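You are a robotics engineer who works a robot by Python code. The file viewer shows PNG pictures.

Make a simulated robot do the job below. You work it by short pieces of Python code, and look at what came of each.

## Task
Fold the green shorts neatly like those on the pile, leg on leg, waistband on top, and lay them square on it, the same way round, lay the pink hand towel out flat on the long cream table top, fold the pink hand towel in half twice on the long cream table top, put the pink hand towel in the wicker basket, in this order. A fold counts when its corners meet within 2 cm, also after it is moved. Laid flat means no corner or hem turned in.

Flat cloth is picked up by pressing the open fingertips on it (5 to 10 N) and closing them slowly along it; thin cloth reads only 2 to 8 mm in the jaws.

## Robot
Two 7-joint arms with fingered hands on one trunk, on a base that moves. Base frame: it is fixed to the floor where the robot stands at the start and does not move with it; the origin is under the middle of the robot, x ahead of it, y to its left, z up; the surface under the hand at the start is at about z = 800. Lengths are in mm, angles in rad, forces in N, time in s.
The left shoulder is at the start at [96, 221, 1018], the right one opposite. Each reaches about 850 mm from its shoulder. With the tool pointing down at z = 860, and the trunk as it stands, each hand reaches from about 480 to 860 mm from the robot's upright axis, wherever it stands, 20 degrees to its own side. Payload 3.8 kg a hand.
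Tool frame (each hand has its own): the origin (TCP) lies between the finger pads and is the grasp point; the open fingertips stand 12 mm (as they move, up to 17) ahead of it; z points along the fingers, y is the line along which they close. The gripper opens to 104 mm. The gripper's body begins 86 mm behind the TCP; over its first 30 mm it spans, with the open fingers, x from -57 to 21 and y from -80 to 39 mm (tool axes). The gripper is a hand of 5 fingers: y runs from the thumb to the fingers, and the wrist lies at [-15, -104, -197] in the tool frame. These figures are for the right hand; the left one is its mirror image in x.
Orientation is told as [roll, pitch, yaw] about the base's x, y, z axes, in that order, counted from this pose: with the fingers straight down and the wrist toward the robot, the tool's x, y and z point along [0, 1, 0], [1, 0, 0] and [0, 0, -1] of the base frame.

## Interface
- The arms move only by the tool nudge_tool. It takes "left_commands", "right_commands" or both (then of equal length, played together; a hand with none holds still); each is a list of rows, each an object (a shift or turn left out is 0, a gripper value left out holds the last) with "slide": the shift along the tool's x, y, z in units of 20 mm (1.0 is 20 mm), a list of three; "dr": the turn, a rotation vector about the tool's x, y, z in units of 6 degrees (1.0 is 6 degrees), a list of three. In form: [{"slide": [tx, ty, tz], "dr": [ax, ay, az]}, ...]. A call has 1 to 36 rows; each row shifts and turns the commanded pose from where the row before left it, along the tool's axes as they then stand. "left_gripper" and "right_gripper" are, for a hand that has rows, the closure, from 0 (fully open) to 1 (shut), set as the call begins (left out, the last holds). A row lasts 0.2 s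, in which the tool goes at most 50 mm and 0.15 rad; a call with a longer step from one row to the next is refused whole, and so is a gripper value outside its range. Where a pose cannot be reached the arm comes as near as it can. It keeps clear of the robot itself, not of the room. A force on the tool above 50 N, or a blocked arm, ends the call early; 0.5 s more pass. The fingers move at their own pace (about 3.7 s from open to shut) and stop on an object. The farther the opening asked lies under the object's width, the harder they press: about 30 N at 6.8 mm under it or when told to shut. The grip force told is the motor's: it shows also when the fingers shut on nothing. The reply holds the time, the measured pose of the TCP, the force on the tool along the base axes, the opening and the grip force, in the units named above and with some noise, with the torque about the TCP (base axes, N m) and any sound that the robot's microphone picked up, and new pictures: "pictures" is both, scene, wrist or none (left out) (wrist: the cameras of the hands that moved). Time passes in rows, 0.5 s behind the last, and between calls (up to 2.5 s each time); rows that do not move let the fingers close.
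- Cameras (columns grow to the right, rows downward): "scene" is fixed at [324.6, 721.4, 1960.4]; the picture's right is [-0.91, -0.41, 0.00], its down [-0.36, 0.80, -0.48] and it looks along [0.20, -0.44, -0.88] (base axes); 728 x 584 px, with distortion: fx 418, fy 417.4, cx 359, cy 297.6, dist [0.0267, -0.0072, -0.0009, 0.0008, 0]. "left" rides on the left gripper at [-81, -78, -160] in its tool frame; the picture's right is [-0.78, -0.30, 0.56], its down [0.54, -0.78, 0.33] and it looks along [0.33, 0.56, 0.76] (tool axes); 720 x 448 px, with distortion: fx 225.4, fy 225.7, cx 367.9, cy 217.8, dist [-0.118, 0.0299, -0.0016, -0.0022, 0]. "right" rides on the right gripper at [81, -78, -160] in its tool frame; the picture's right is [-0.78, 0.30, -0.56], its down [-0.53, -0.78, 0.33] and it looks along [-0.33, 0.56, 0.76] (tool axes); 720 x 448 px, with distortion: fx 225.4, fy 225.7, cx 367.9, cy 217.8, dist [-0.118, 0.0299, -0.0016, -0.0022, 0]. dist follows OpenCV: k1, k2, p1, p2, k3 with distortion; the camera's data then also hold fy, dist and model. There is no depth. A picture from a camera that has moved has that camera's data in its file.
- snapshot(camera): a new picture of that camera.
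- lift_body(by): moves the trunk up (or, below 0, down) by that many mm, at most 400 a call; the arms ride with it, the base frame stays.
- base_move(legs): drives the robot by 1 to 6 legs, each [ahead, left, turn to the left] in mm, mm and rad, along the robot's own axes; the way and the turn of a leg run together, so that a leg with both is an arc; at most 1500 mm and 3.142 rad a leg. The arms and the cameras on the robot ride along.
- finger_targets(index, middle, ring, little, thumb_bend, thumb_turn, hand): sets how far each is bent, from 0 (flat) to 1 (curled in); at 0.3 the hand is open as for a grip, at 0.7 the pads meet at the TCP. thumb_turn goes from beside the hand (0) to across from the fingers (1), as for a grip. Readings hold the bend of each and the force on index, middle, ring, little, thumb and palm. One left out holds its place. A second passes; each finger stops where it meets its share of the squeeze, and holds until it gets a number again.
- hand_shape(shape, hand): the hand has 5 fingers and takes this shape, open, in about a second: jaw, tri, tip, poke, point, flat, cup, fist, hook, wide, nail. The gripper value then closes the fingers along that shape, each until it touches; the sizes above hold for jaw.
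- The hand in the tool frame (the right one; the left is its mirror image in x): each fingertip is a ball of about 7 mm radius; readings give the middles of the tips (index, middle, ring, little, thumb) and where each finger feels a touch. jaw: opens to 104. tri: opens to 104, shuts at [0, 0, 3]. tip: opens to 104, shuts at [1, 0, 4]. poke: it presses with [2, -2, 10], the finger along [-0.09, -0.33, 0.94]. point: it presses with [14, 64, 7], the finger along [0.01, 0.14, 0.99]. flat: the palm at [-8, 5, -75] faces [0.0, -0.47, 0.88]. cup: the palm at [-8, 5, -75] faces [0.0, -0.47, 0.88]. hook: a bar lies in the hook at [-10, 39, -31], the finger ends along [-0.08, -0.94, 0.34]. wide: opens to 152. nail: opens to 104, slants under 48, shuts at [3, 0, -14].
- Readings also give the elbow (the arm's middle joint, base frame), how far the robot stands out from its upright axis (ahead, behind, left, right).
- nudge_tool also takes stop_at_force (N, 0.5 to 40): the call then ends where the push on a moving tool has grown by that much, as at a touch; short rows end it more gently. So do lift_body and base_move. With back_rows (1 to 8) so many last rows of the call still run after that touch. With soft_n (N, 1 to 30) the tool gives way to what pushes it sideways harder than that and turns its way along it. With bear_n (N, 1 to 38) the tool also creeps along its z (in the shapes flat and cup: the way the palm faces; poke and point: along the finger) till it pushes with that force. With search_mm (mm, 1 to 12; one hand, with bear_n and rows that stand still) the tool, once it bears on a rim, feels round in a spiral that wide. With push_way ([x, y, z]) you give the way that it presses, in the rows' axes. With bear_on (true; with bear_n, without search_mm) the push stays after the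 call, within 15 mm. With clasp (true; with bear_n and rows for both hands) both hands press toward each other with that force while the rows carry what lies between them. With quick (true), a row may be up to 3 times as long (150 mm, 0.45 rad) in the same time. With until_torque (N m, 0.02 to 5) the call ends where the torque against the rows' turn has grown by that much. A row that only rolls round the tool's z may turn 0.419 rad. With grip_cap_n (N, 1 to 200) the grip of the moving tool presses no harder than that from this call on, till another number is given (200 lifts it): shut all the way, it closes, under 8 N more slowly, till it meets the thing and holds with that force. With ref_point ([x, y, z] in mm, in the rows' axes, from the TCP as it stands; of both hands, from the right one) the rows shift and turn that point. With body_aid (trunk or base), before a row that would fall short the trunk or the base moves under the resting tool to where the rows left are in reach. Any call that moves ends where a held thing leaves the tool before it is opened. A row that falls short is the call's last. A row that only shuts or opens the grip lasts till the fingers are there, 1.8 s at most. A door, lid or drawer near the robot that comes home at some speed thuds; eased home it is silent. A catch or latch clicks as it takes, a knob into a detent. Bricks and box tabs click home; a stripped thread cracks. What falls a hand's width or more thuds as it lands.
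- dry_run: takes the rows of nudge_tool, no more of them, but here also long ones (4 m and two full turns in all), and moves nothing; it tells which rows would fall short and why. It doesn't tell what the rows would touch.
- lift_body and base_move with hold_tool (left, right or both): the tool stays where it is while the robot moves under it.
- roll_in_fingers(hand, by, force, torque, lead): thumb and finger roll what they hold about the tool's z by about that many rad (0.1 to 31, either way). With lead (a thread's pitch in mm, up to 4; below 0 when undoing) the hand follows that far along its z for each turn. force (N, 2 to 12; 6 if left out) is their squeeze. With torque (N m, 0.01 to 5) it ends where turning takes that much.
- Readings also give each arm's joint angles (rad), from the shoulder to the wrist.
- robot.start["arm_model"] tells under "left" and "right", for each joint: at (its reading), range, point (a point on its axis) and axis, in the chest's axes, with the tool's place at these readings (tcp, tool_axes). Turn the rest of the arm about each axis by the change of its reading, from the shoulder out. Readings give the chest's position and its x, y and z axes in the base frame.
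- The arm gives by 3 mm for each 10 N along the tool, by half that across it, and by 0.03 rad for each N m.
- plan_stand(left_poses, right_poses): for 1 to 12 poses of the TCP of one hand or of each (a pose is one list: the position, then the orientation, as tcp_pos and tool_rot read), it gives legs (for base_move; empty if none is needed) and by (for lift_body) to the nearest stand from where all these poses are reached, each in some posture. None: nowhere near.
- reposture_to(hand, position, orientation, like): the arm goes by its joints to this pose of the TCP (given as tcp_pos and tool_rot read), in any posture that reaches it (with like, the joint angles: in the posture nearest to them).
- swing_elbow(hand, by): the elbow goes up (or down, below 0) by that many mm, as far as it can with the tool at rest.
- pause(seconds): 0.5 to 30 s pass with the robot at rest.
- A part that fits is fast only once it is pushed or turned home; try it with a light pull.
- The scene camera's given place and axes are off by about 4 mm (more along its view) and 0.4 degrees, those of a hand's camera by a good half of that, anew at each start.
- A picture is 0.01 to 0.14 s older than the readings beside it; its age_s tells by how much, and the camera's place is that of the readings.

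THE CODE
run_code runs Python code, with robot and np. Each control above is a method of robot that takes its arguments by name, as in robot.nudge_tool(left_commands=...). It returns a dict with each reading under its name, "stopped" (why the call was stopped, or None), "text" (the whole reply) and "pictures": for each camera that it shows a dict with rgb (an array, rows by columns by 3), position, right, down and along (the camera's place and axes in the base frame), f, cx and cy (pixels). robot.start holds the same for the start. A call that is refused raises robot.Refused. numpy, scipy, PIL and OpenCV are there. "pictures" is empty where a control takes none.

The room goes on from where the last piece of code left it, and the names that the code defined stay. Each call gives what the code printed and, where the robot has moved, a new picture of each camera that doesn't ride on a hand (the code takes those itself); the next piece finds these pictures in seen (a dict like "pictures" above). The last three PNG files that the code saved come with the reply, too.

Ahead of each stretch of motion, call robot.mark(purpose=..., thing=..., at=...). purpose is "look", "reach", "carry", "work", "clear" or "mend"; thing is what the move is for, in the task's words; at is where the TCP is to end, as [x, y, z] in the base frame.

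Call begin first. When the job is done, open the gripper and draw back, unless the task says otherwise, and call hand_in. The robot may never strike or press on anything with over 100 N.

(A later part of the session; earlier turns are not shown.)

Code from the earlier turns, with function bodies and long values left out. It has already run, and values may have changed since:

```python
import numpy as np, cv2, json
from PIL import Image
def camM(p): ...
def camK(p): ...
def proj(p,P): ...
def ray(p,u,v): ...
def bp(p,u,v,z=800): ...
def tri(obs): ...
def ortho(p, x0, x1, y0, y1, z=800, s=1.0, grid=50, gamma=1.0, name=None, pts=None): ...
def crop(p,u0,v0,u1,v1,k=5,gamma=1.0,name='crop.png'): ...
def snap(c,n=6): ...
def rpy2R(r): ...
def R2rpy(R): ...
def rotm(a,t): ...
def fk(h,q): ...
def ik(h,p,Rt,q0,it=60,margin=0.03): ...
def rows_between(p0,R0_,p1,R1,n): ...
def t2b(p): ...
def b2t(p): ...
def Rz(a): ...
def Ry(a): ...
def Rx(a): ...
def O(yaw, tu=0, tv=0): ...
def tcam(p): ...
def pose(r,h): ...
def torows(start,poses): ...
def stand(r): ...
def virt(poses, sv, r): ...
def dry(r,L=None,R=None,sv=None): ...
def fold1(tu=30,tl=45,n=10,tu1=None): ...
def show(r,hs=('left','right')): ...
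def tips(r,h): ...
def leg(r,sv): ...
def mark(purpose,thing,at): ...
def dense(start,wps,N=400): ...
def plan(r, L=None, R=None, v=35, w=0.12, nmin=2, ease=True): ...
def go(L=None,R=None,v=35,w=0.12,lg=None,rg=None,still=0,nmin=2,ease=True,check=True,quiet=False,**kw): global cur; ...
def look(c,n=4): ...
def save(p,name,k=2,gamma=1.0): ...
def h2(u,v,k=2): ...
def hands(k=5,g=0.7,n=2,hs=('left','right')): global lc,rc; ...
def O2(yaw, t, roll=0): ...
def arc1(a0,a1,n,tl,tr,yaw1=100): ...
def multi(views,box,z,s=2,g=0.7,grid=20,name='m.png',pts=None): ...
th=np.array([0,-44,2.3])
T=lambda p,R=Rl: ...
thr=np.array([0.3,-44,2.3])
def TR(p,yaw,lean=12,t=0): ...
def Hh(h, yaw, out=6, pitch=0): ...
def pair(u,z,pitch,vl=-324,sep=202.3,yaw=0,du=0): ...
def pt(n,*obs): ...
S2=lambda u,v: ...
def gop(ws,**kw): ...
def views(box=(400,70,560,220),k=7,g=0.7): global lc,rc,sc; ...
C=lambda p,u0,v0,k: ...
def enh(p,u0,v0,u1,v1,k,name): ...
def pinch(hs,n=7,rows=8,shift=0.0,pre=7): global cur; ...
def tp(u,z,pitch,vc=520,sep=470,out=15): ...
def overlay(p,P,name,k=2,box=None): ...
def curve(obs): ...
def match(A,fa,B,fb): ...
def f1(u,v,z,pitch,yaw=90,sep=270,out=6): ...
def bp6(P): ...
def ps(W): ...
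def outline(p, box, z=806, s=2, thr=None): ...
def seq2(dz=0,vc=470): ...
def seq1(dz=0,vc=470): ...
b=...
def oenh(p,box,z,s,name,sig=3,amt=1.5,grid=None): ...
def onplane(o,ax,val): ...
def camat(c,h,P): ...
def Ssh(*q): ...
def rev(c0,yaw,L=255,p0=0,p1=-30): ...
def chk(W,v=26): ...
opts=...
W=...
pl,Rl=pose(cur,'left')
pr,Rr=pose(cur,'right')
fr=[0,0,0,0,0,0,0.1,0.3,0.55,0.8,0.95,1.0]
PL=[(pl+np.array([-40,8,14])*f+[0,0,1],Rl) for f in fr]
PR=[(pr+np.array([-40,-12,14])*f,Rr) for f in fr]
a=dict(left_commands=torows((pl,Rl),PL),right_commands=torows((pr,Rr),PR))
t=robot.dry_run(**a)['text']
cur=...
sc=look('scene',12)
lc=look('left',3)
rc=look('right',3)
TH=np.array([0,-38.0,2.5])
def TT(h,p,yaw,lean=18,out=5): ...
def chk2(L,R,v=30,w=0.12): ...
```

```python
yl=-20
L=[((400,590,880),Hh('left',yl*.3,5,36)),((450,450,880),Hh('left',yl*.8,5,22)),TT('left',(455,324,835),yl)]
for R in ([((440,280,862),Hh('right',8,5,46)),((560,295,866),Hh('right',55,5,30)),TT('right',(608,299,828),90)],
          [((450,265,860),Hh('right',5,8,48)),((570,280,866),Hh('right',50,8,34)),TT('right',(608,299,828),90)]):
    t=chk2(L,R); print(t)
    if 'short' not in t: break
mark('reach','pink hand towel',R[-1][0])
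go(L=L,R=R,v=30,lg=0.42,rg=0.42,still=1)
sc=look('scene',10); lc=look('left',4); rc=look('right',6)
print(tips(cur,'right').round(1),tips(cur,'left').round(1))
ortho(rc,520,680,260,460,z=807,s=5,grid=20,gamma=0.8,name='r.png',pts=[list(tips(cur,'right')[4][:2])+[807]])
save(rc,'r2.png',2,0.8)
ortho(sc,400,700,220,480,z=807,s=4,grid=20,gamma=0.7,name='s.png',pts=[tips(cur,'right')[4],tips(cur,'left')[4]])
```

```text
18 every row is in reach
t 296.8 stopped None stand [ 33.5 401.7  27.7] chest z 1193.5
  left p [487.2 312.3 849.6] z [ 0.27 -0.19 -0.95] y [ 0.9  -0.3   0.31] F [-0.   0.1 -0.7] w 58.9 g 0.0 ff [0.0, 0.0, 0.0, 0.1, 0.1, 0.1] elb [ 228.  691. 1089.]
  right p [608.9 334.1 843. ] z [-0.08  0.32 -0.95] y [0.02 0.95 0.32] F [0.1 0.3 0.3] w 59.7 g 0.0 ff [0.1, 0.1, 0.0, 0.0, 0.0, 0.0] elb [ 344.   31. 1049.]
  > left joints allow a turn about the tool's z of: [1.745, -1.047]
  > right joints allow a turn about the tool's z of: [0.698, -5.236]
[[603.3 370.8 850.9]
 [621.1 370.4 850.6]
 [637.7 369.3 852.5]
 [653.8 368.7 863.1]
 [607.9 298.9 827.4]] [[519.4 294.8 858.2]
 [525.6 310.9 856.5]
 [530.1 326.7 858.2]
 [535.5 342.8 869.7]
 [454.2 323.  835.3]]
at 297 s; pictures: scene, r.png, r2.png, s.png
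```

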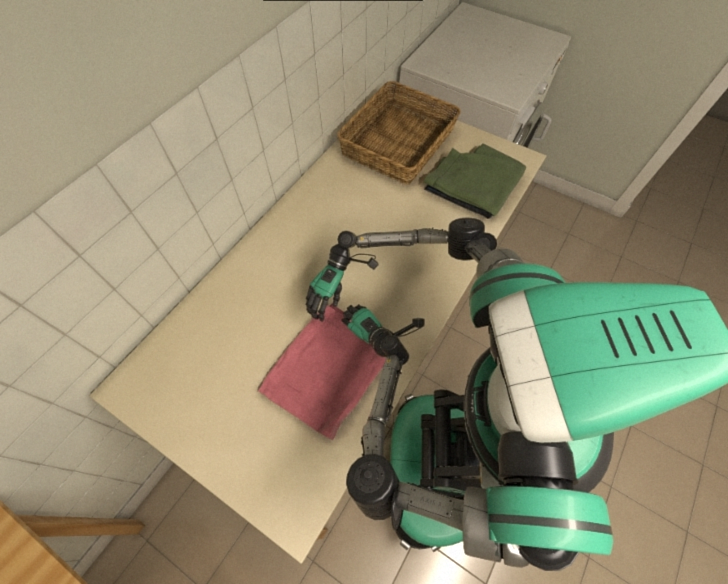

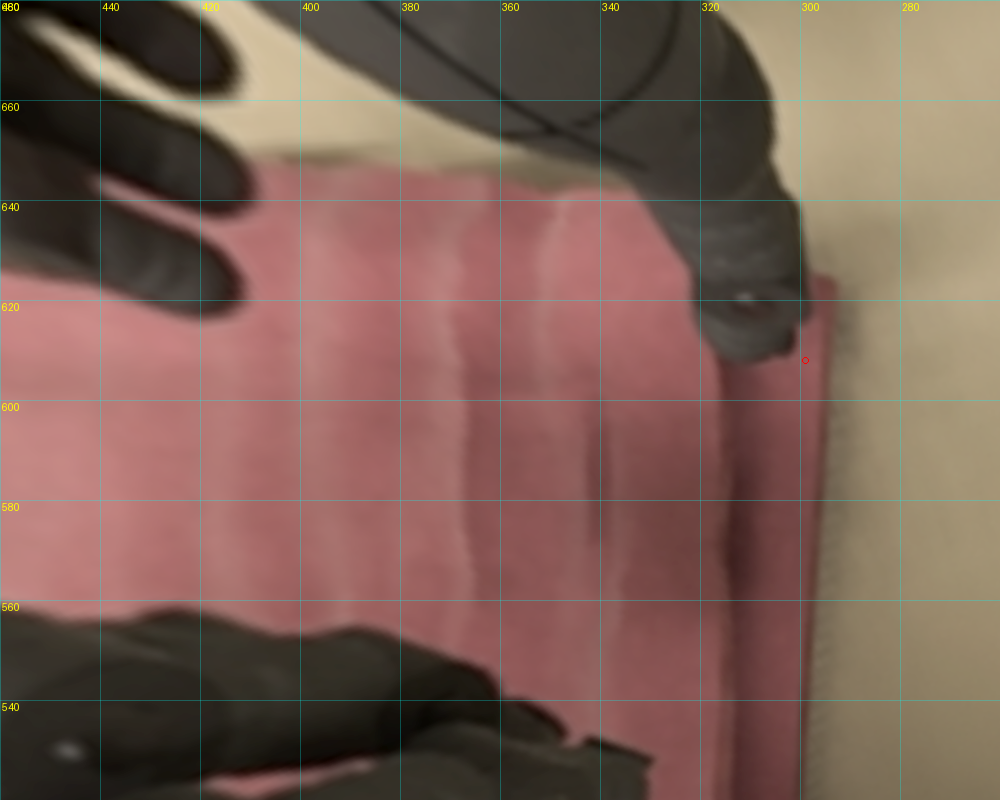

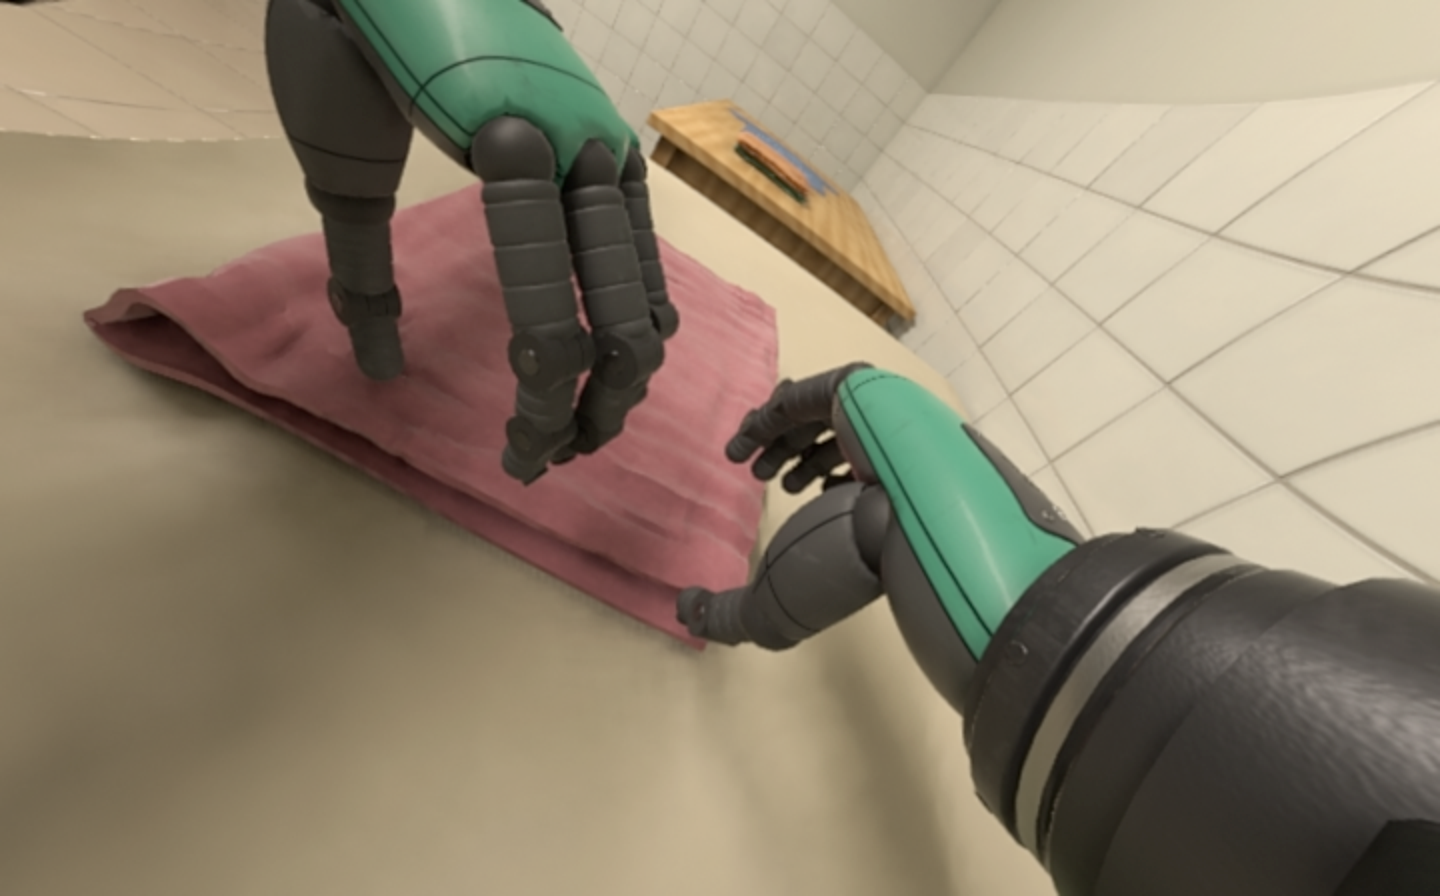

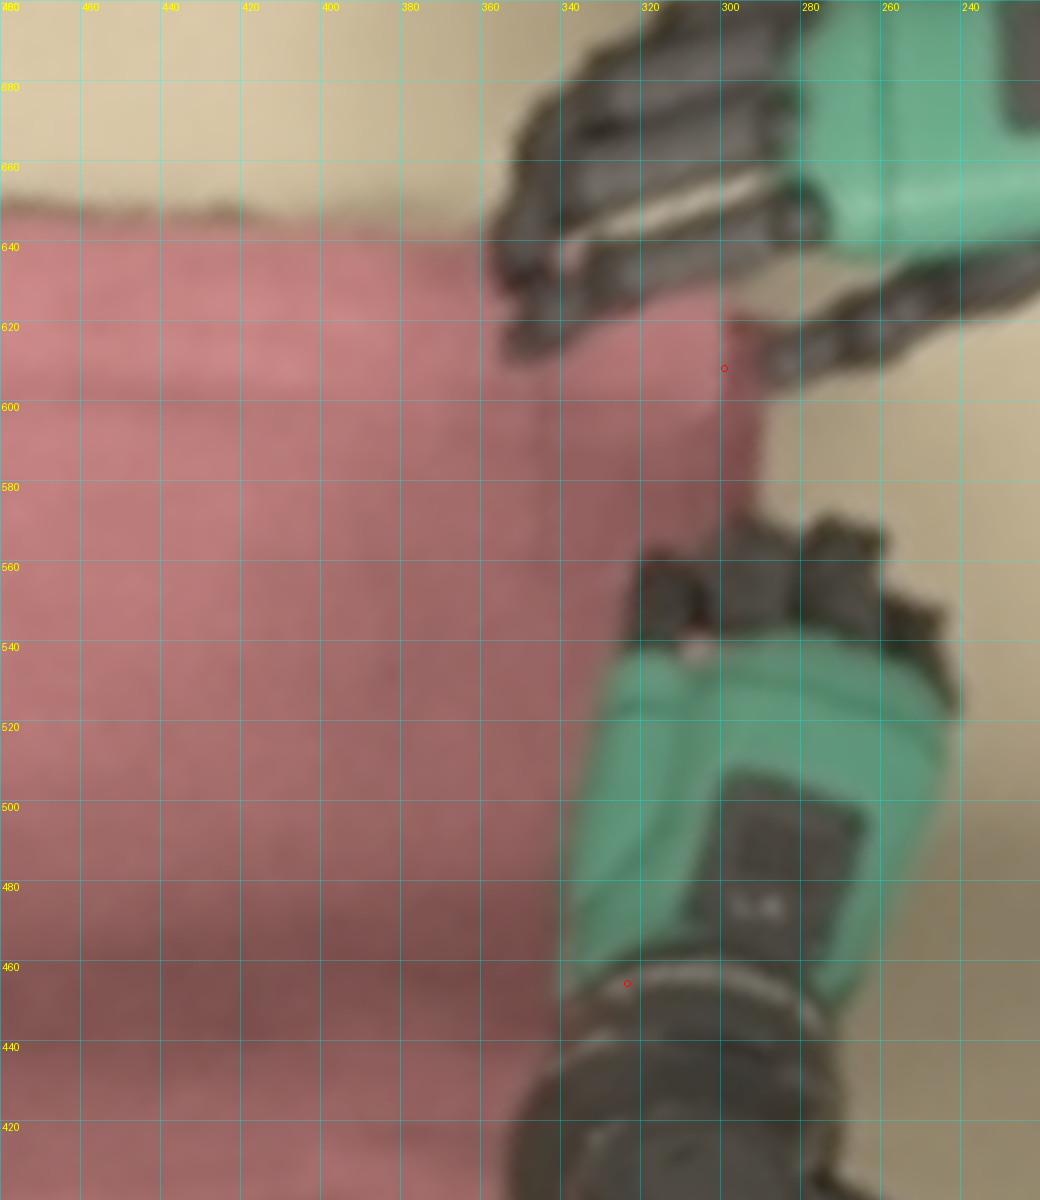

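```python
mark('work','pink hand towel',TT('left',(440,322,814),yl)[0])
go(L=[TT('left',(457,326,820),yl)],R=[TT('right',(609,300,815),90)],v=8,nmin=3,quiet=True)
cur=robot.nudge_tool(right_commands=[{}]*4,bear_n=5,bear_on=True); show(cur)
print(tips(cur,'right')[4].round(1),tips(cur,'left')[4].round(1))
cur=robot.nudge_tool(left_commands=[{}]*5,bear_n=3); show(cur); print(tips(cur,'left')[4].round(1))
pl,Rl_=pose(cur,'left')
rows=torows((pl,Rl_),[(pl+np.array([-15,-3,0])*f,Rl_) for f in (0.15,0.35,0.6,0.85,1.0)])+[{}]
cur=robot.nudge_tool(left_commands=rows,bear_n=3); show(cur)
print(tips(cur,'right')[4].round(1),tips(cur,'left')[4].round(1))
sc=look('scene',10); rc=look('right',6)
ortho(rc,520,680,260,460,z=809,s=5,grid=20,gamma=0.8,name='r.png',pts=[list(tips(cur,'right')[4][:2])+[807]])
crop(rc,20,100,420,350,4,0.8,'r2.png')
oenh(sc,(360,690,260,660),811,4,'s.png',sig=6,amt=1.5,grid=20);
```

```text
t 299.2 stopped None stand [ 33.5 401.7  27.7] chest z 1193.6
  left p [490.7 315.2 834.4] z [ 0.26 -0.18 -0.95] y [ 0.9  -0.3   0.31] F [ 0.3  0.3 -0.2] w 58.9 g 0.1 ff [0.0, 0.1, 0.1, 0.0, 0.1, 0.1] elb [ 210.  689. 1050.]
  right p [610.2 336.  827.8] z [-0.08  0.3  -0.95] y [0.03 0.95 0.3 ] F [ 0.1 -0.8  4.5] w 60.1 g 0.0 ff [0.0, 0.0, 0.0, 0.0, 0.1, 0.0] elb [ 345.   38. 1043.]
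  > left_mean force: [0.1, 0.25, -0.21]
  > right_mean force: [-0.15, -0.46, 3.05]
  > right_still pressing with: 5
  > right joints allow a turn about the tool's z of: [0.698, -5.236]
[608.7 300.6 812.8] [457.6 326.  820.3]
t 300.4 stopped None stand [ 33.5 401.7  27.7] chest z 1193.6
  left p [491.5 315.  830.6] z [ 0.26 -0.18 -0.95] y [ 0.9  -0.3   0.31] F [-0.3  0.9  2.2] w 60.1 g 0.1 ff [0.1, 0.0, 0.0, 0.1, 0.0, 0.0] elb [ 210.  687. 1048.]
  right p [610.3 336.1 827.7] z [-0.08  0.3  -0.95] y [0.03 0.95 0.3 ] F [ 0.5 -0.7  3.9] w 59.7 g 0.0 ff [0.0, 0.1, 0.1, 0.0, 0.1, 0.0] elb [ 345.   38. 1043.]
  > left_mean force: [-0.17, 0.37, 0.88]
  > right_mean force: [0.06, -0.83, 4.29]
  > right_still pressing with: 5
  > left joints allow a turn about the tool's z of: [1.745, -0.873]
[458.3 325.8 816.5]
t 302.1 stopped None stand [ 33.5 401.7  27.7] chest z 1193.6
  left p [478.4 311.3 829. ] z [ 0.26 -0.18 -0.95] y [ 0.9  -0.3   0.31] F [ 2.3 -0.3  4.3] w 58.5 g 0.0 ff [0.0, 0.0, 0.1, 0.0, 0.1, 0.1] elb [ 206.  688. 1043.]
  right p [610.2 336.6 827.4] z [-0.08  0.3  -0.95] y [0.03 0.95 0.3 ] F [-0.7 -0.3  4.7] w 59.7 g 0.1 ff [0.1, 0.0, 0.0, 0.1, 0.1, 0.0] elb [ 346.   38. 1043.]
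  > right_still pressing with: 5
  > left joints allow a turn about the tool's z of: [1.745, -0.873]
[607.8 300.9 812.4] [446.8 322.1 815.3]
at 302 s; pictures: scene, r.png, r2.png, s.png
```

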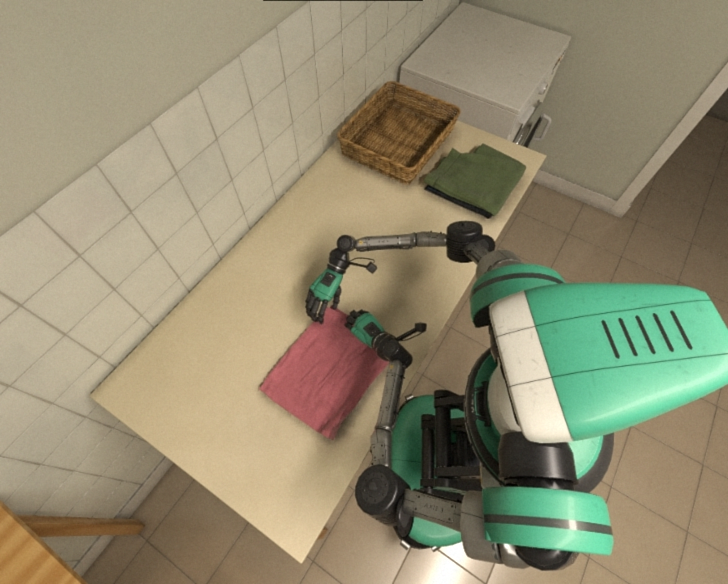

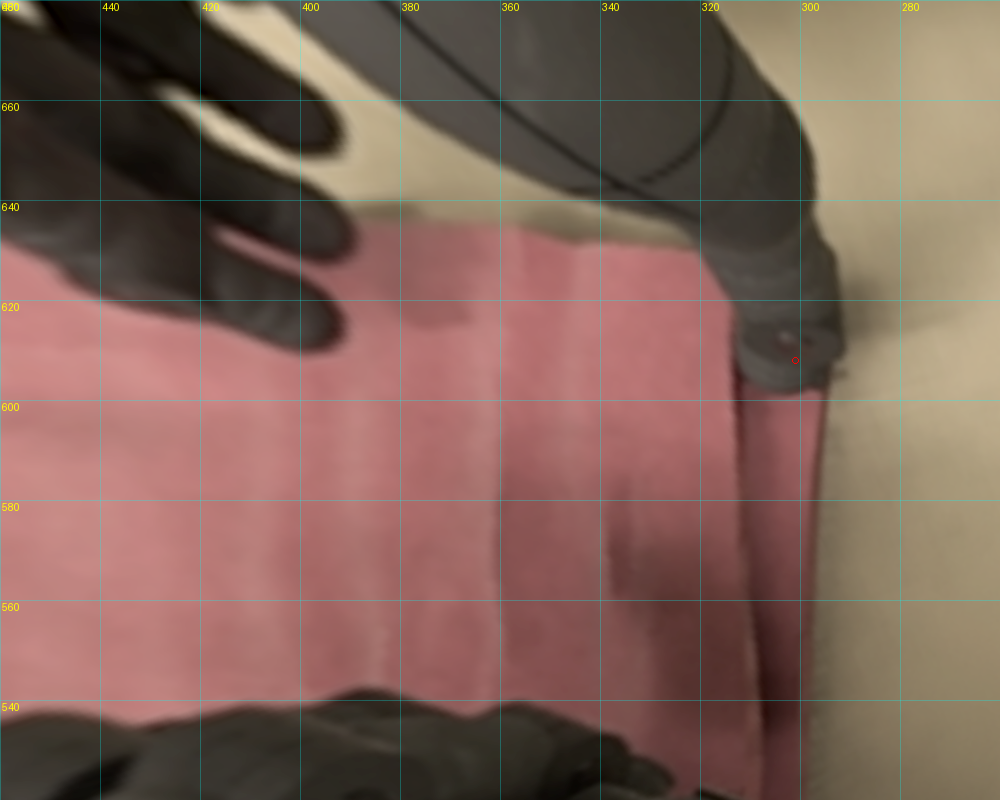

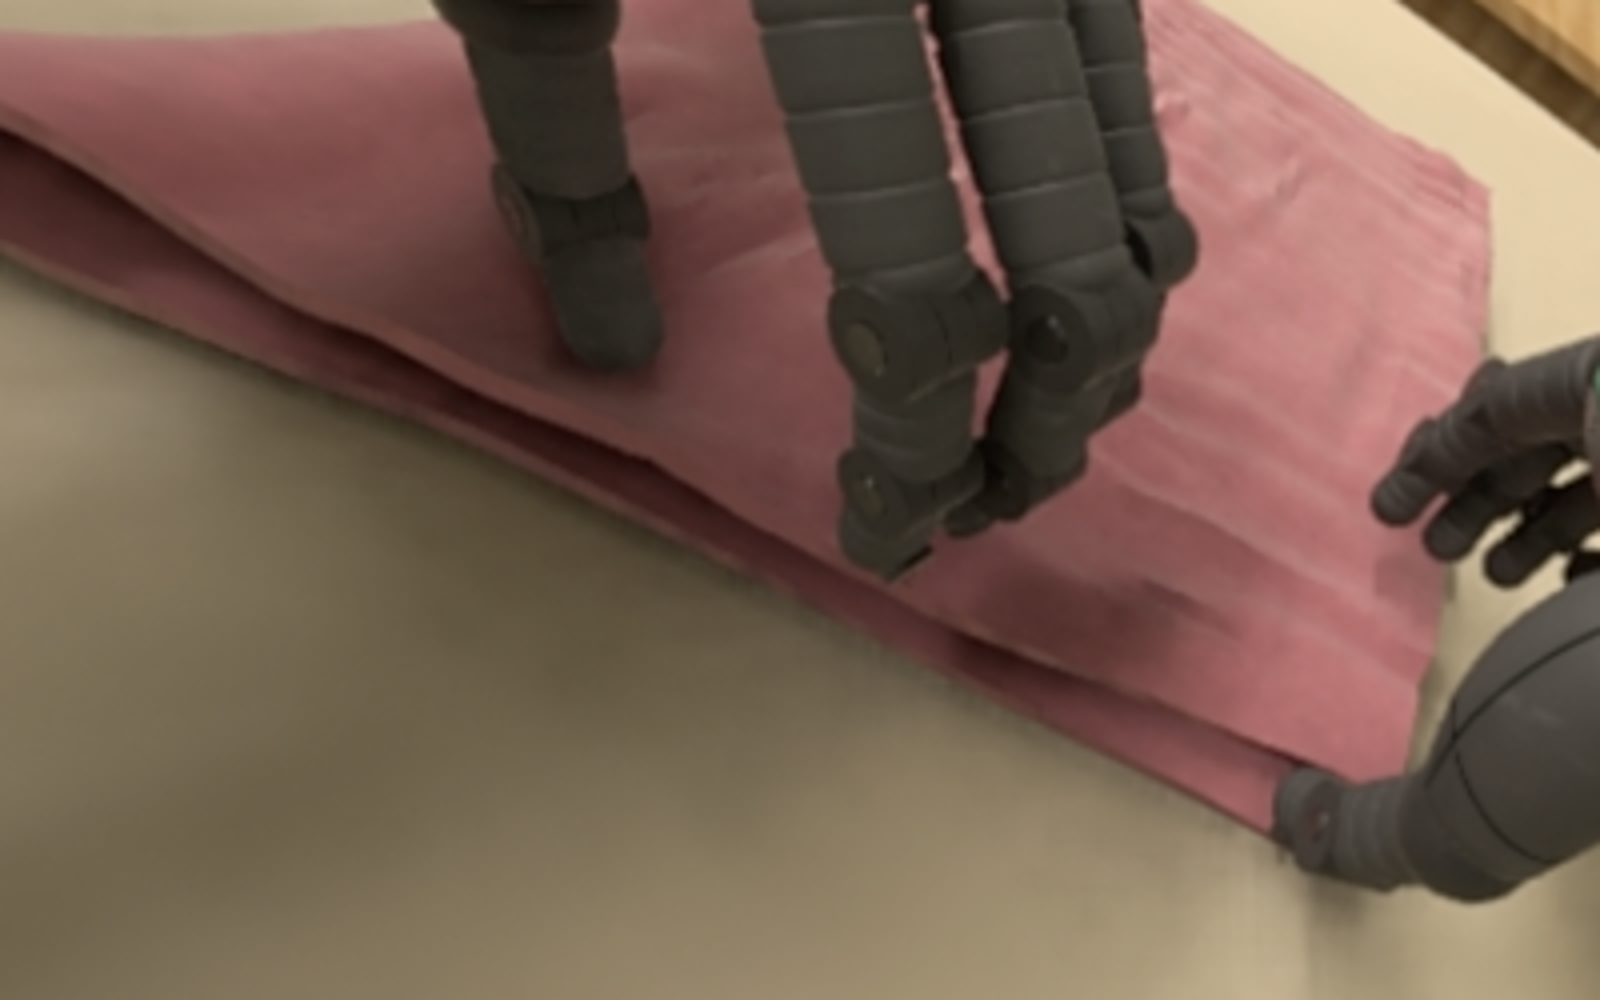

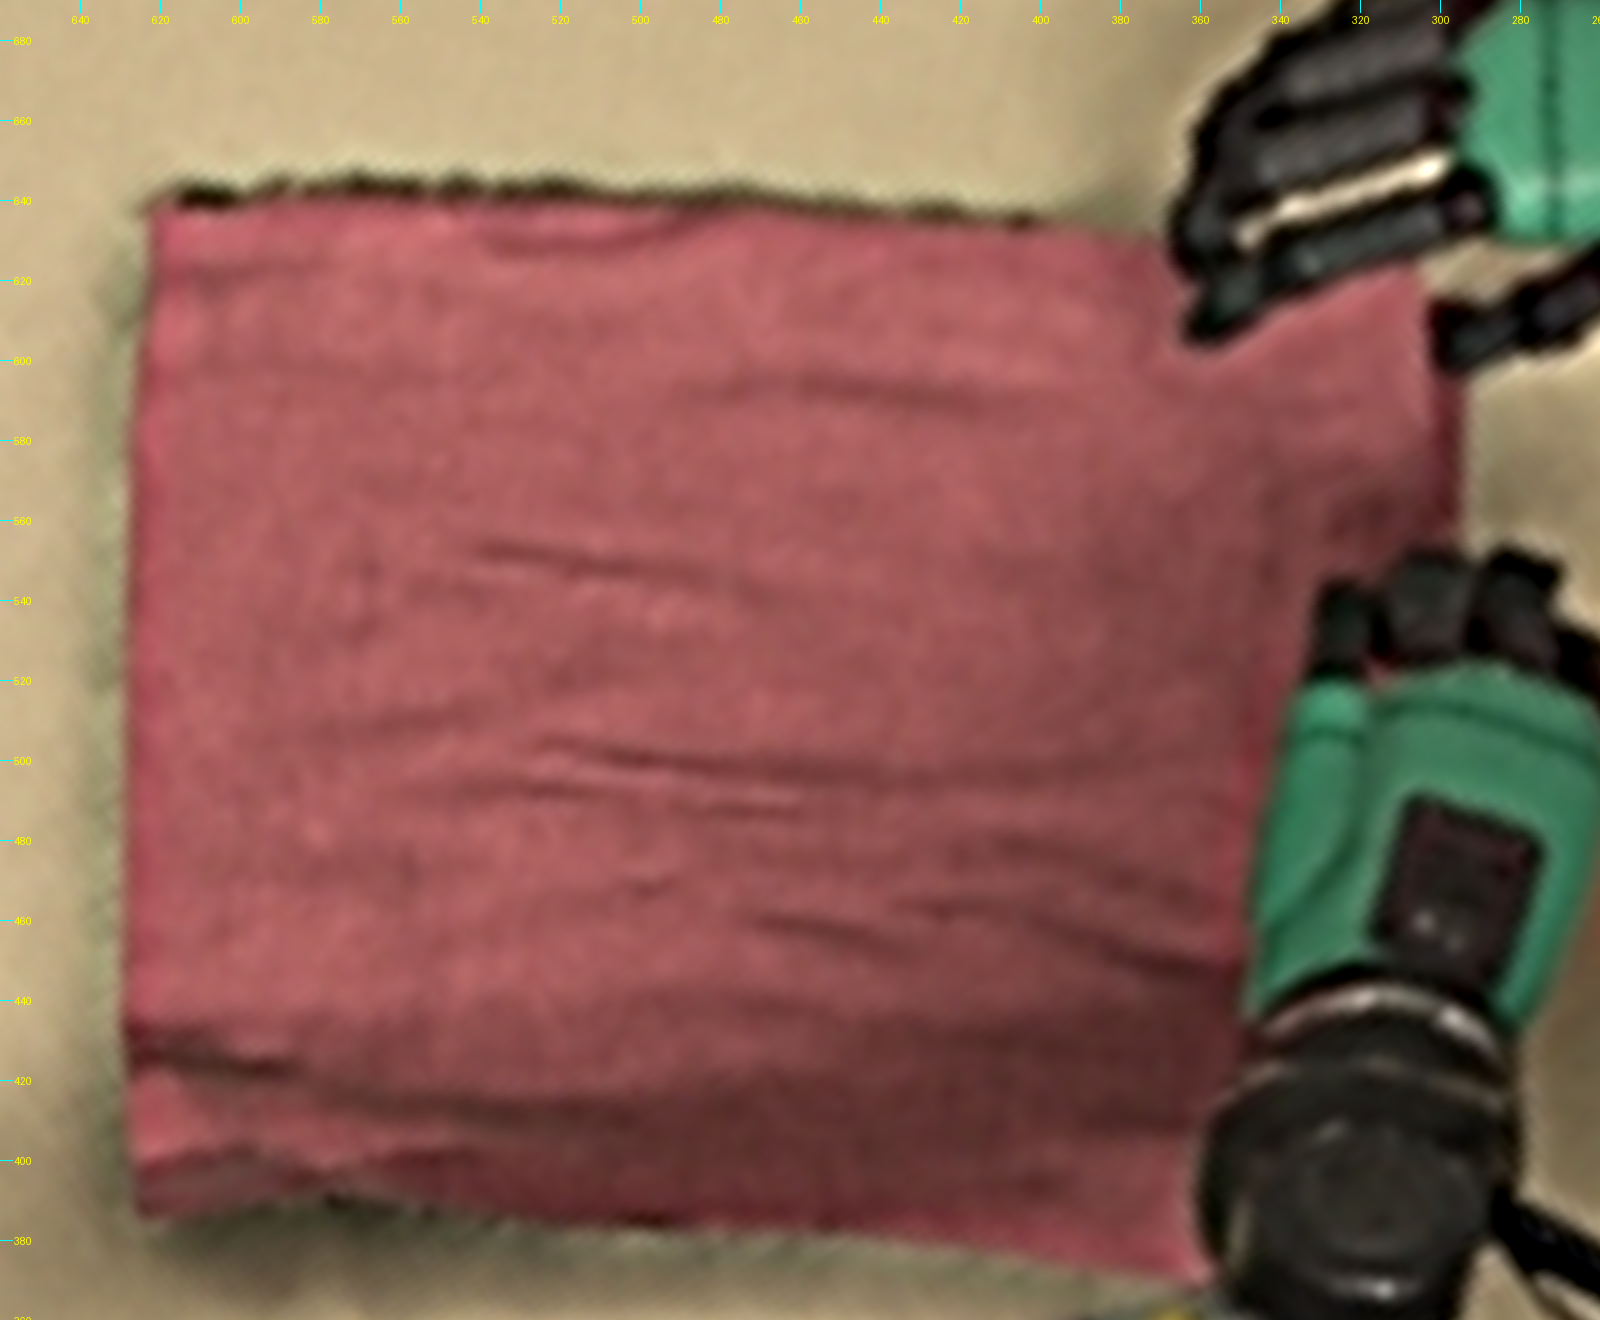

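```python
mark('clear','pink hand towel',TT('right',(612,292,850),90)[0])
go(L=[TT('left',(446,323,835),yl),TT('left',(440,345,868),yl*0.6)],R=[TT('right',(609,299,828),90),TT('right',(618,292,850),90,14)],v=12,nmin=4,still=1)
sc=look('scene',12); rc=look('right',6); lc=look('left',4)
ortho(rc,480,680,260,460,z=809,s=5,grid=20,gamma=0.8,name='r.png')
crop(rc,20,100,420,350,4,0.8,'r2.png')
oenh(sc,(360,690,260,660),811,4,'s.png',sig=6,amt=1.5,grid=20);
```

```text
t 304.1 stopped None stand [ 33.5 401.7  27.7] chest z 1193.0
  left p [474.5 338.6 880.5] z [ 0.28 -0.15 -0.95] y [ 0.94 -0.17  0.3 ] F [ 0.3  0.1 -0.3] w 60.8 g 0.0 ff [0.0, 0.1, 0.0, 0.0, 0.0, 0.0] elb [ 192.  702. 1026.]
  right p [619.2 328.  859.2] z [-0.09  0.25 -0.96] y [0.02 0.97 0.25] F [-0.3  0.3  0.1] w 60.1 g 0.1 ff [0.0, 0.1, 0.0, 0.0, 0.1, 0.0] elb [ 356.   35. 1059.]
  > left joints allow a turn about the tool's z of: [0.873, -0.873]
  > right joints allow a turn about the tool's z of: [0.698, -5.236]
at 304 s; pictures: scene, r.png, r2.png, s.png
```

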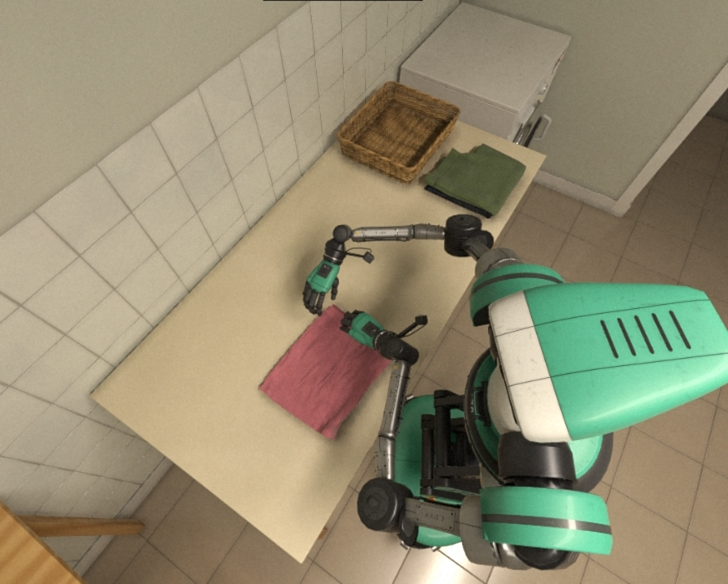

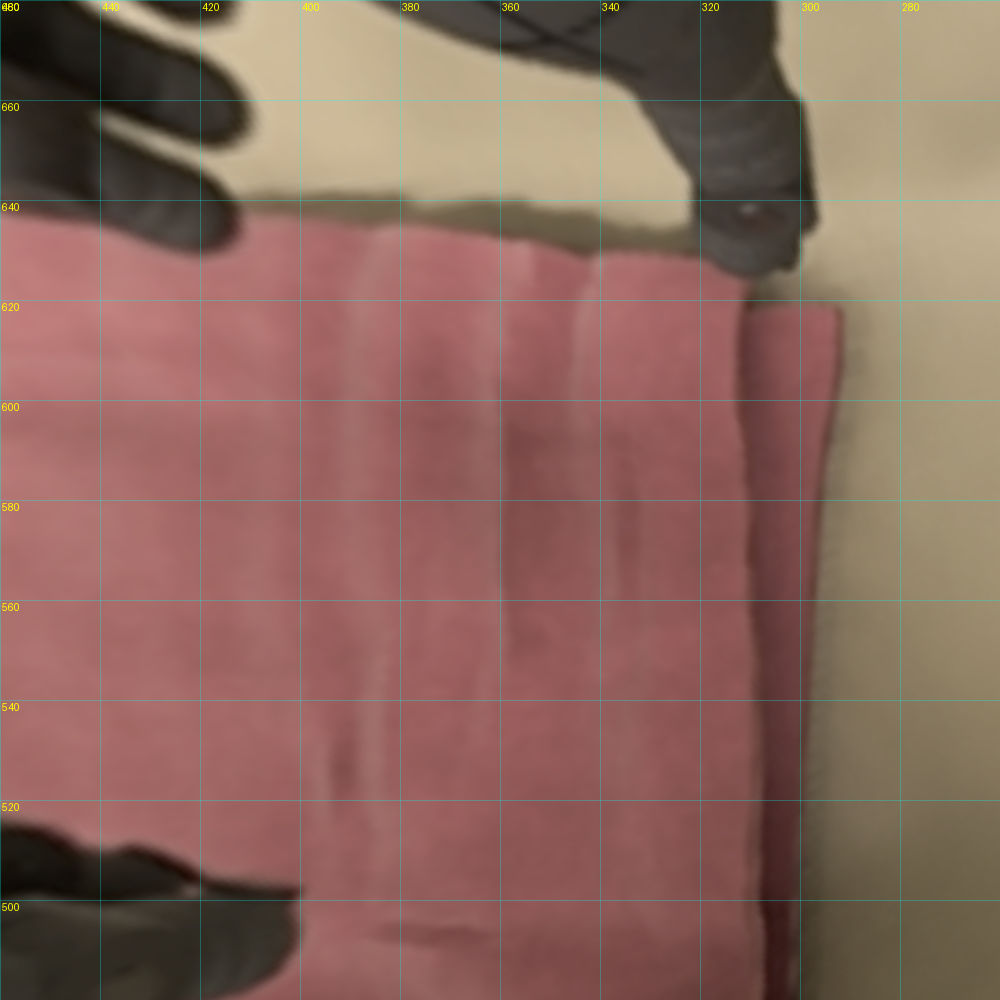

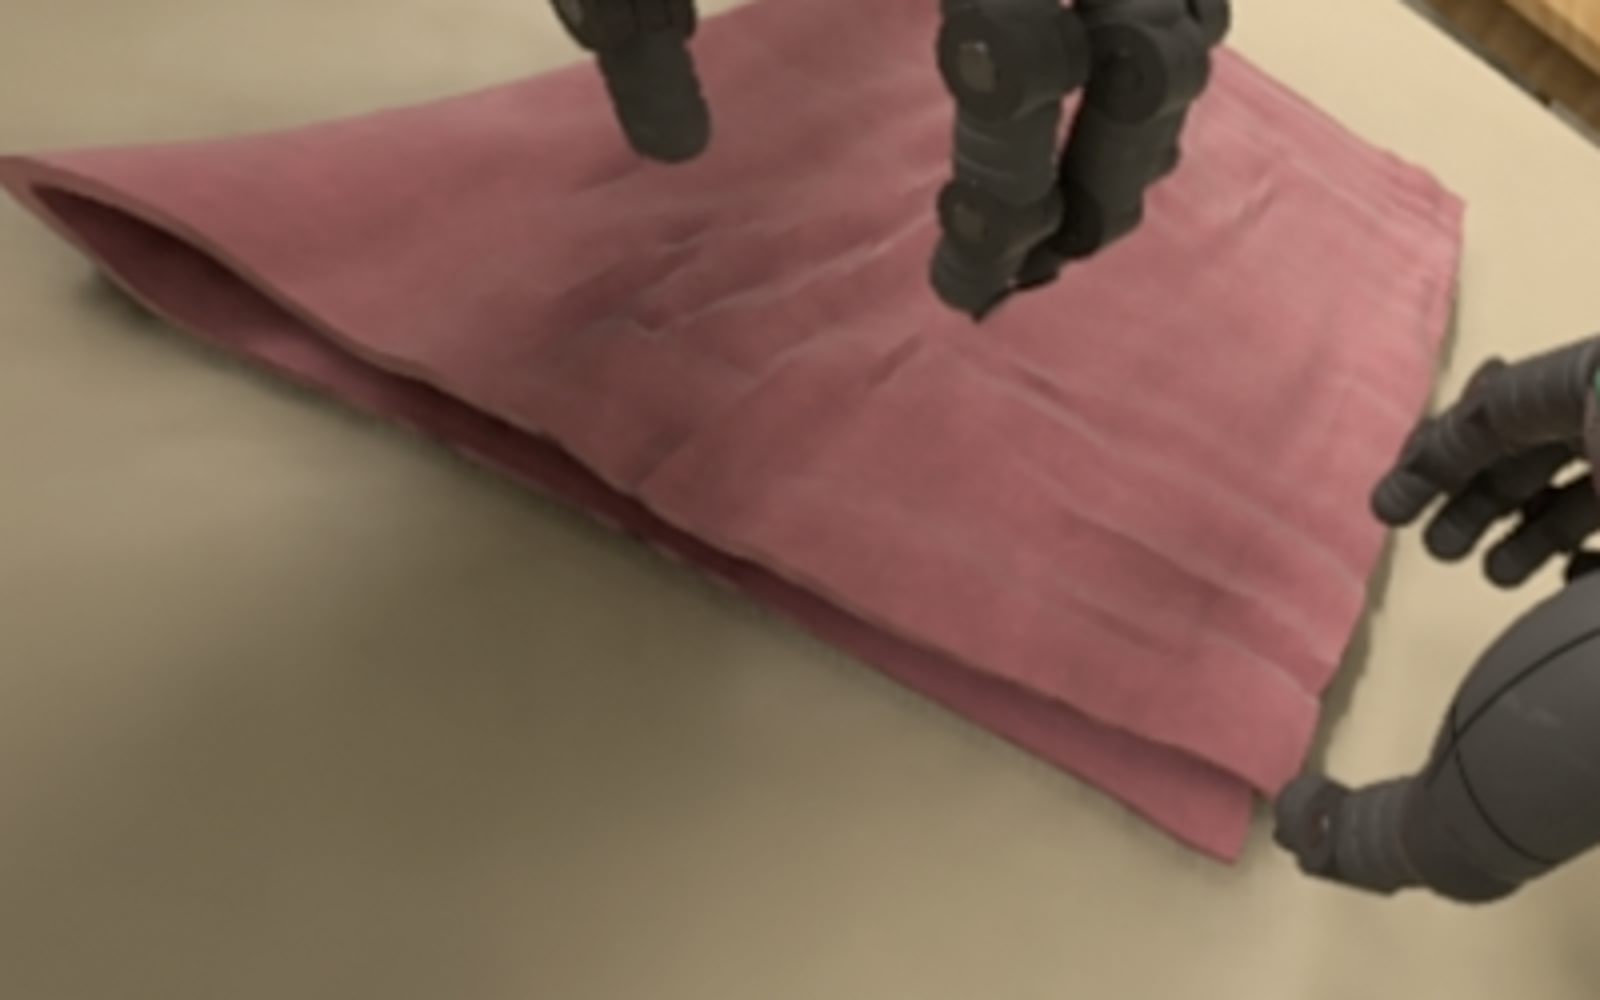

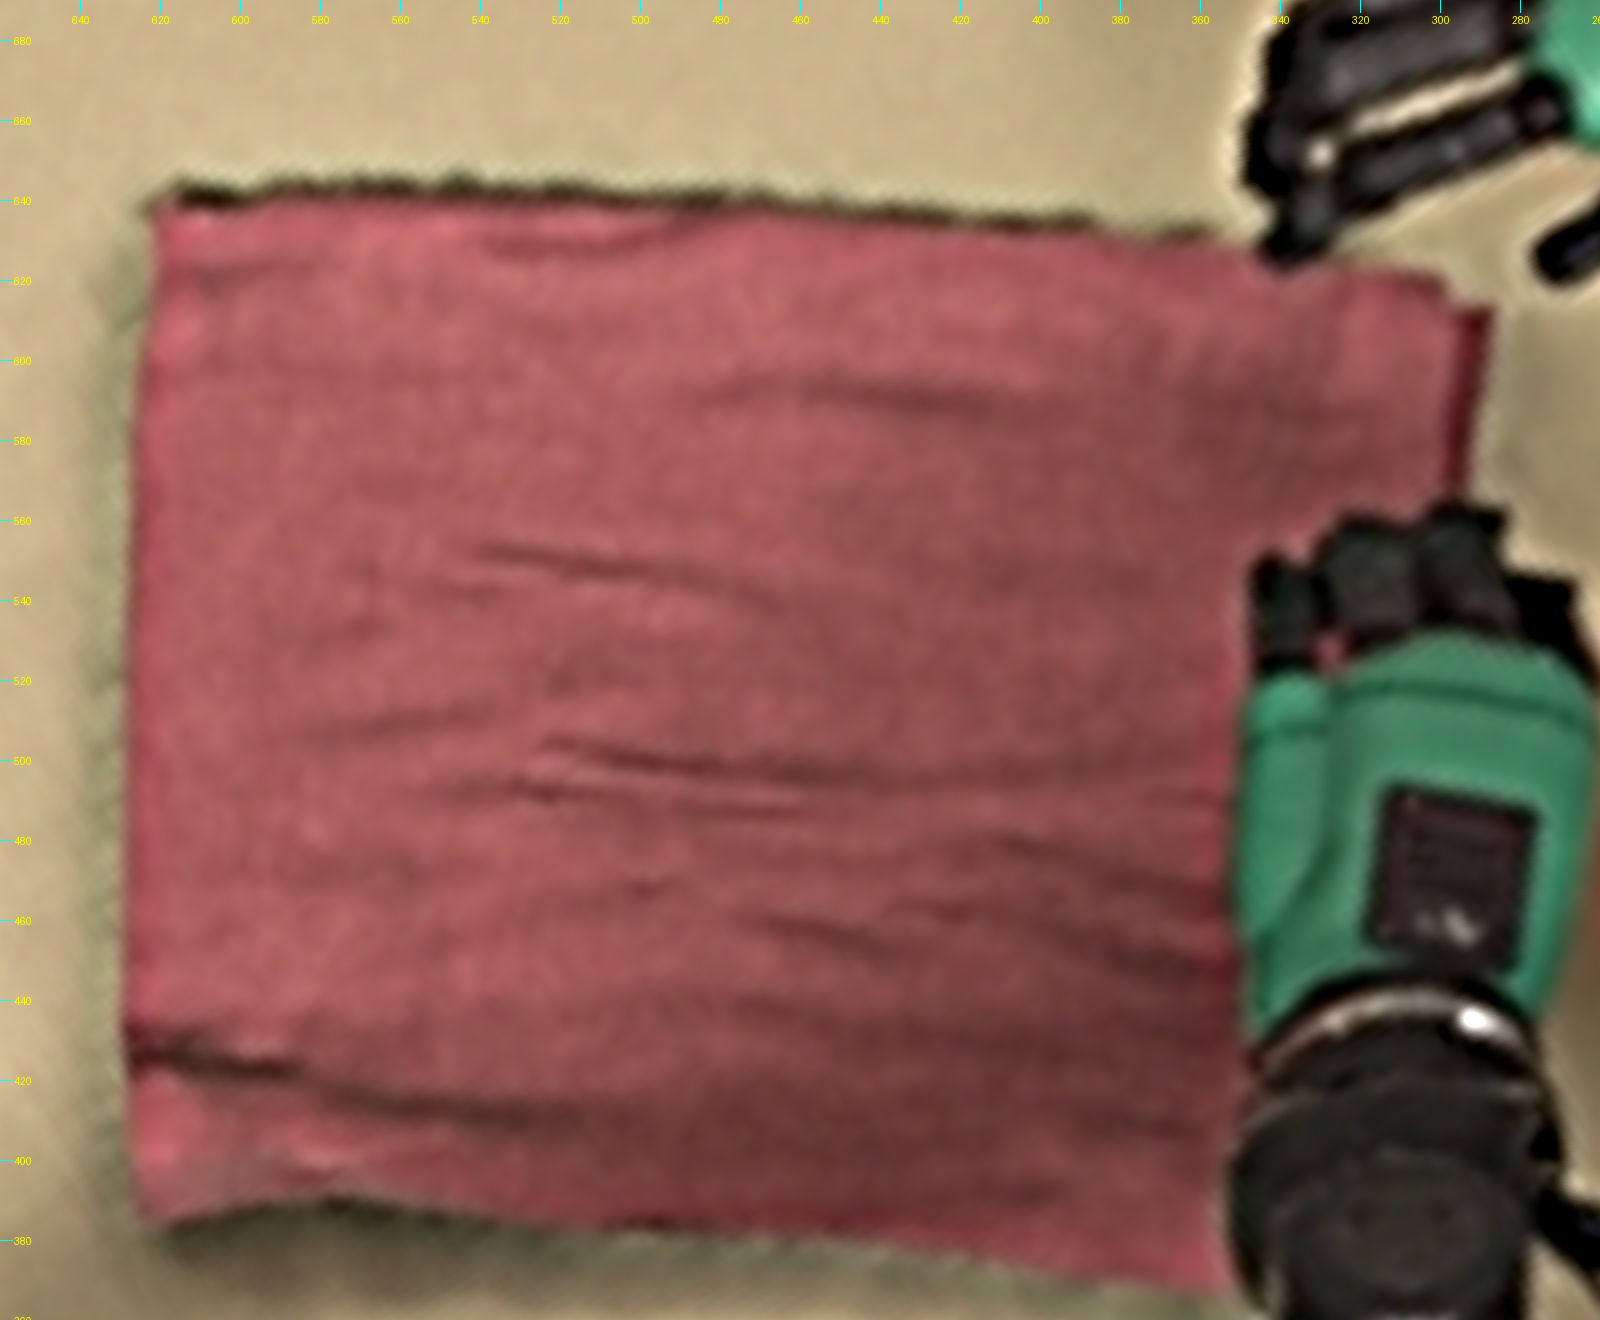

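```python
L=[((530,450,890),Hh('left',-6,5,8)),((600,597,832),Hh('left',-3,4,0))]
R=[((610,332,868),Hh('right',42,5,6)),((587,333,832),Hh('right',-3,4,0))]
print(chk2(L,R))
mark('reach','pink hand towel',(587,333,816))
go(L=L,R=R,v=30,lg=0.66,rg=0.66,still=1)
sc=look('scene',10); lc=look('left',5); rc=look('right',5)
PL=[list(t[:2])+[812] for t in tips(cur,'left')]; PR=[list(t[:2])+[812] for t in tips(cur,'right')]
print(np.round(PL),np.round(PR))
a=ortho(lc,520,680,500,660,z=812,s=5,grid=20,gamma=0.8,pts=PL); b=ortho(rc,520,680,270,430,z=812,s=5,grid=20,gamma=0.8,pts=PR)
Image.fromarray(np.hstack([a,b])).save('m.png')
oenh(sc,(340,690,260,680),811,3,'s.png',sig=6,amt=1.5,grid=20);
```

```text
16 right hand would fall short: row 12, 13, 14, 15 (row 12: joint 5, 7 at its end (1 is at the shoulder); short by 6.0 mm and 0.105 rad; another posture of the arm reaches t
Traceback (most recent call last):
  File "code109", line 5, in <module>
    go(L=L,R=R,v=30,lg=0.66,rg=0.66,still=1)
    ~~^^^^^^^^^^^^^^^^^^^^^^^^^^^^^^^^^^^^^^
  File "code8", line 49, in go
    if 'fall short' in t: raise Exception(t)
                          ^^^^^^^^^^^^^^^^^^
Exception: right hand would fall short: row 12, 13, 14, 15 (row 12: joint 5, 7 at its end (1 is at the shoulder); short by 6.0 mm and 0.105 rad; another posture of the arm reaches the last pose; with body_aid the robot looks for a place from which the rows are in reach)
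left fingertips at the last pose, as now bent (base frame): [[715.0, 491.0, 828.0], [718.0, 507.0, 827.0], [722.0, 524.0, 830.0], [728.0, 539.0, 841.0], [642.0, 511.0, 829.0]]
right fingertips at the last pose, as now bent (base frame): [[666.0, 243.0, 829.0], [663.0, 227.0, 828.0], [660.0, 210.0, 830.0], [659.0, 194.0, 841.0], [591.0, 253.0, 829.0]]
at 304 s; pictures: scene
```

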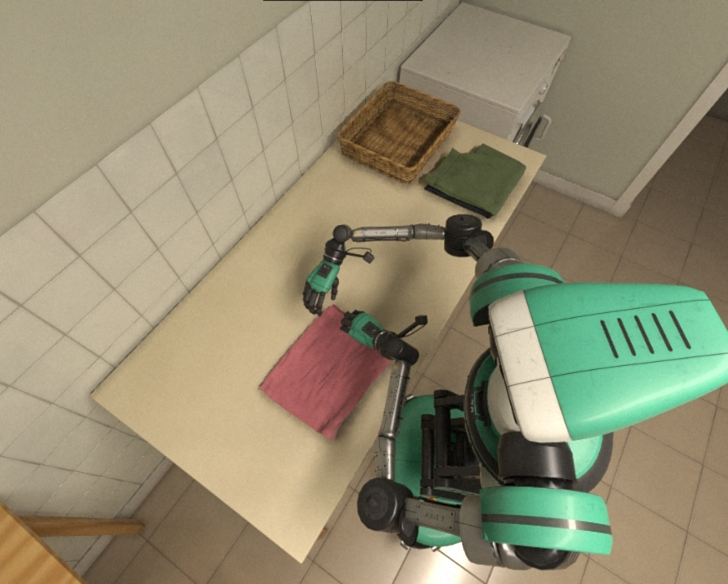

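```python
print(cur['right_joint angles'],cur['left_joint angles'])
for out,pit in [(5,25),(20,10),(-12,10),(20,25),(-10,30),(15,-10),(0,-15)]:
    R=[((610,332,880),Hh('right',42,out,pit)),((587,333,832),Hh('right',-3,4,0))]
    print(out,pit,chk2(L,R))
```

```text
[0.461, 1.073, -0.41, 1.415, -1.159, 1.171, 1.923] [1.079, 0.01, -1.588, 1.742, 0.15, -1.133, 1.236]
5 25 17 every row is in reach
20 10 17 right hand would fall short: row 13, 14, 15, 16 (row 13: joint 5, 7 at its end (1 is at the shoulder); short by 3.0 mm and 0.052 rad; another posture of the arm reaches t
-12 10 17 right hand would fall short: row 12, 13, 14, 15, 16 (row 12: joint 5, 7 at its end (1 is at the shoulder); short by 6.0 mm and 0.105 rad; another posture of the arm reach
20 25 17 every row is in reach
-10 30 18 every row is in reach
15 -10 17 right hand would fall short: row 13, 14, 15, 16 (row 13: joint 5, 7 at its end (1 is at the shoulder); short by 8.0 mm and 0.122 rad; another posture of the arm reaches t
0 -15 18 right hand would fall short: row 13, 14, 15, 16, 17 (row 13: joint 5, 7 at its end (1 is at the shoulder); short by 6.0 mm and 0.105 rad; another posture of the arm reach
at 304 s; pictures: scene
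```

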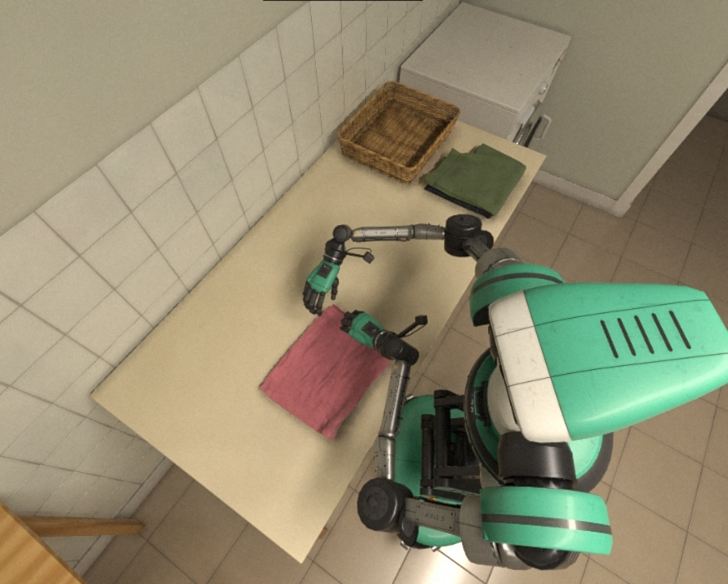

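```python
R=[((610,332,880),Hh('right',42,5,25)),((587,333,832),Hh('right',-3,4,0))]
go(L=L,R=R,v=30,lg=0.66,rg=0.66,still=1)
print(cur['right_joint angles'],cur['left_joint angles'])
sc=look('scene',10); lc=look('left',5); rc=look('right',5)
PL=[list(t[:2])+[812] for t in tips(cur,'left')]; PR=[list(t[:2])+[812] for t in tips(cur,'right')]
print(np.round(PL),np.round(PR))
a=ortho(lc,520,680,500,660,z=812,s=5,grid=20,gamma=0.8,pts=PL); b=ortho(rc,520,680,270,430,z=812,s=5,grid=20,gamma=0.8,pts=PR)
Image.fromarray(np.hstack([a,b])).save('m.png')
oenh(sc,(340,690,260,680),811,3,'s.png',sig=6,amt=1.5,grid=20);
```

```text
t 308.4 stopped None stand [ 33.5 401.7  27.7] chest z 1193.1
  left p [599.2 598.1 832. ] z [-0.   -0.07 -1.  ] y [ 1.   -0.05 -0.  ] F [-0.   0.1 -0.3] w 33.5 g 0.0 ff [0.1, 0.0, 0.0, 0.0, 0.0, 0.0] elb [ 194.  754. 1072.]
  right p [587.1 333.2 831.8] z [ 0.    0.07 -1.  ] y [ 1.   -0.06  0.  ] F [-0.   0.1  0.2] w 34.3 g 0.0 ff [0.0, 0.0, 0.0, 0.1, 0.0, 0.0] elb [ 423.   99. 1273.]
  > left joints allow a turn about the tool's z of: [0.873, -1.222]
  > right joints allow a turn about the tool's z of: [1.571, -2.793]
[-0.86, 2.234, 0.284, 2.096, 0.623, -0.852, 2.189] [1.239, 0.164, -1.398, 1.127, 0.892, -0.867, 0.539]
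[[625. 590. 812.]
 [624. 607. 812.]
 [627. 625. 812.]
 [628. 641. 812.]
 [573. 599. 812.]] [[612. 338. 812.]
 [612. 321. 812.]
 [610. 304. 812.]
 [612. 288. 812.]
 [562. 335. 812.]]
at 308 s; pictures: scene, m.png, s.png
```

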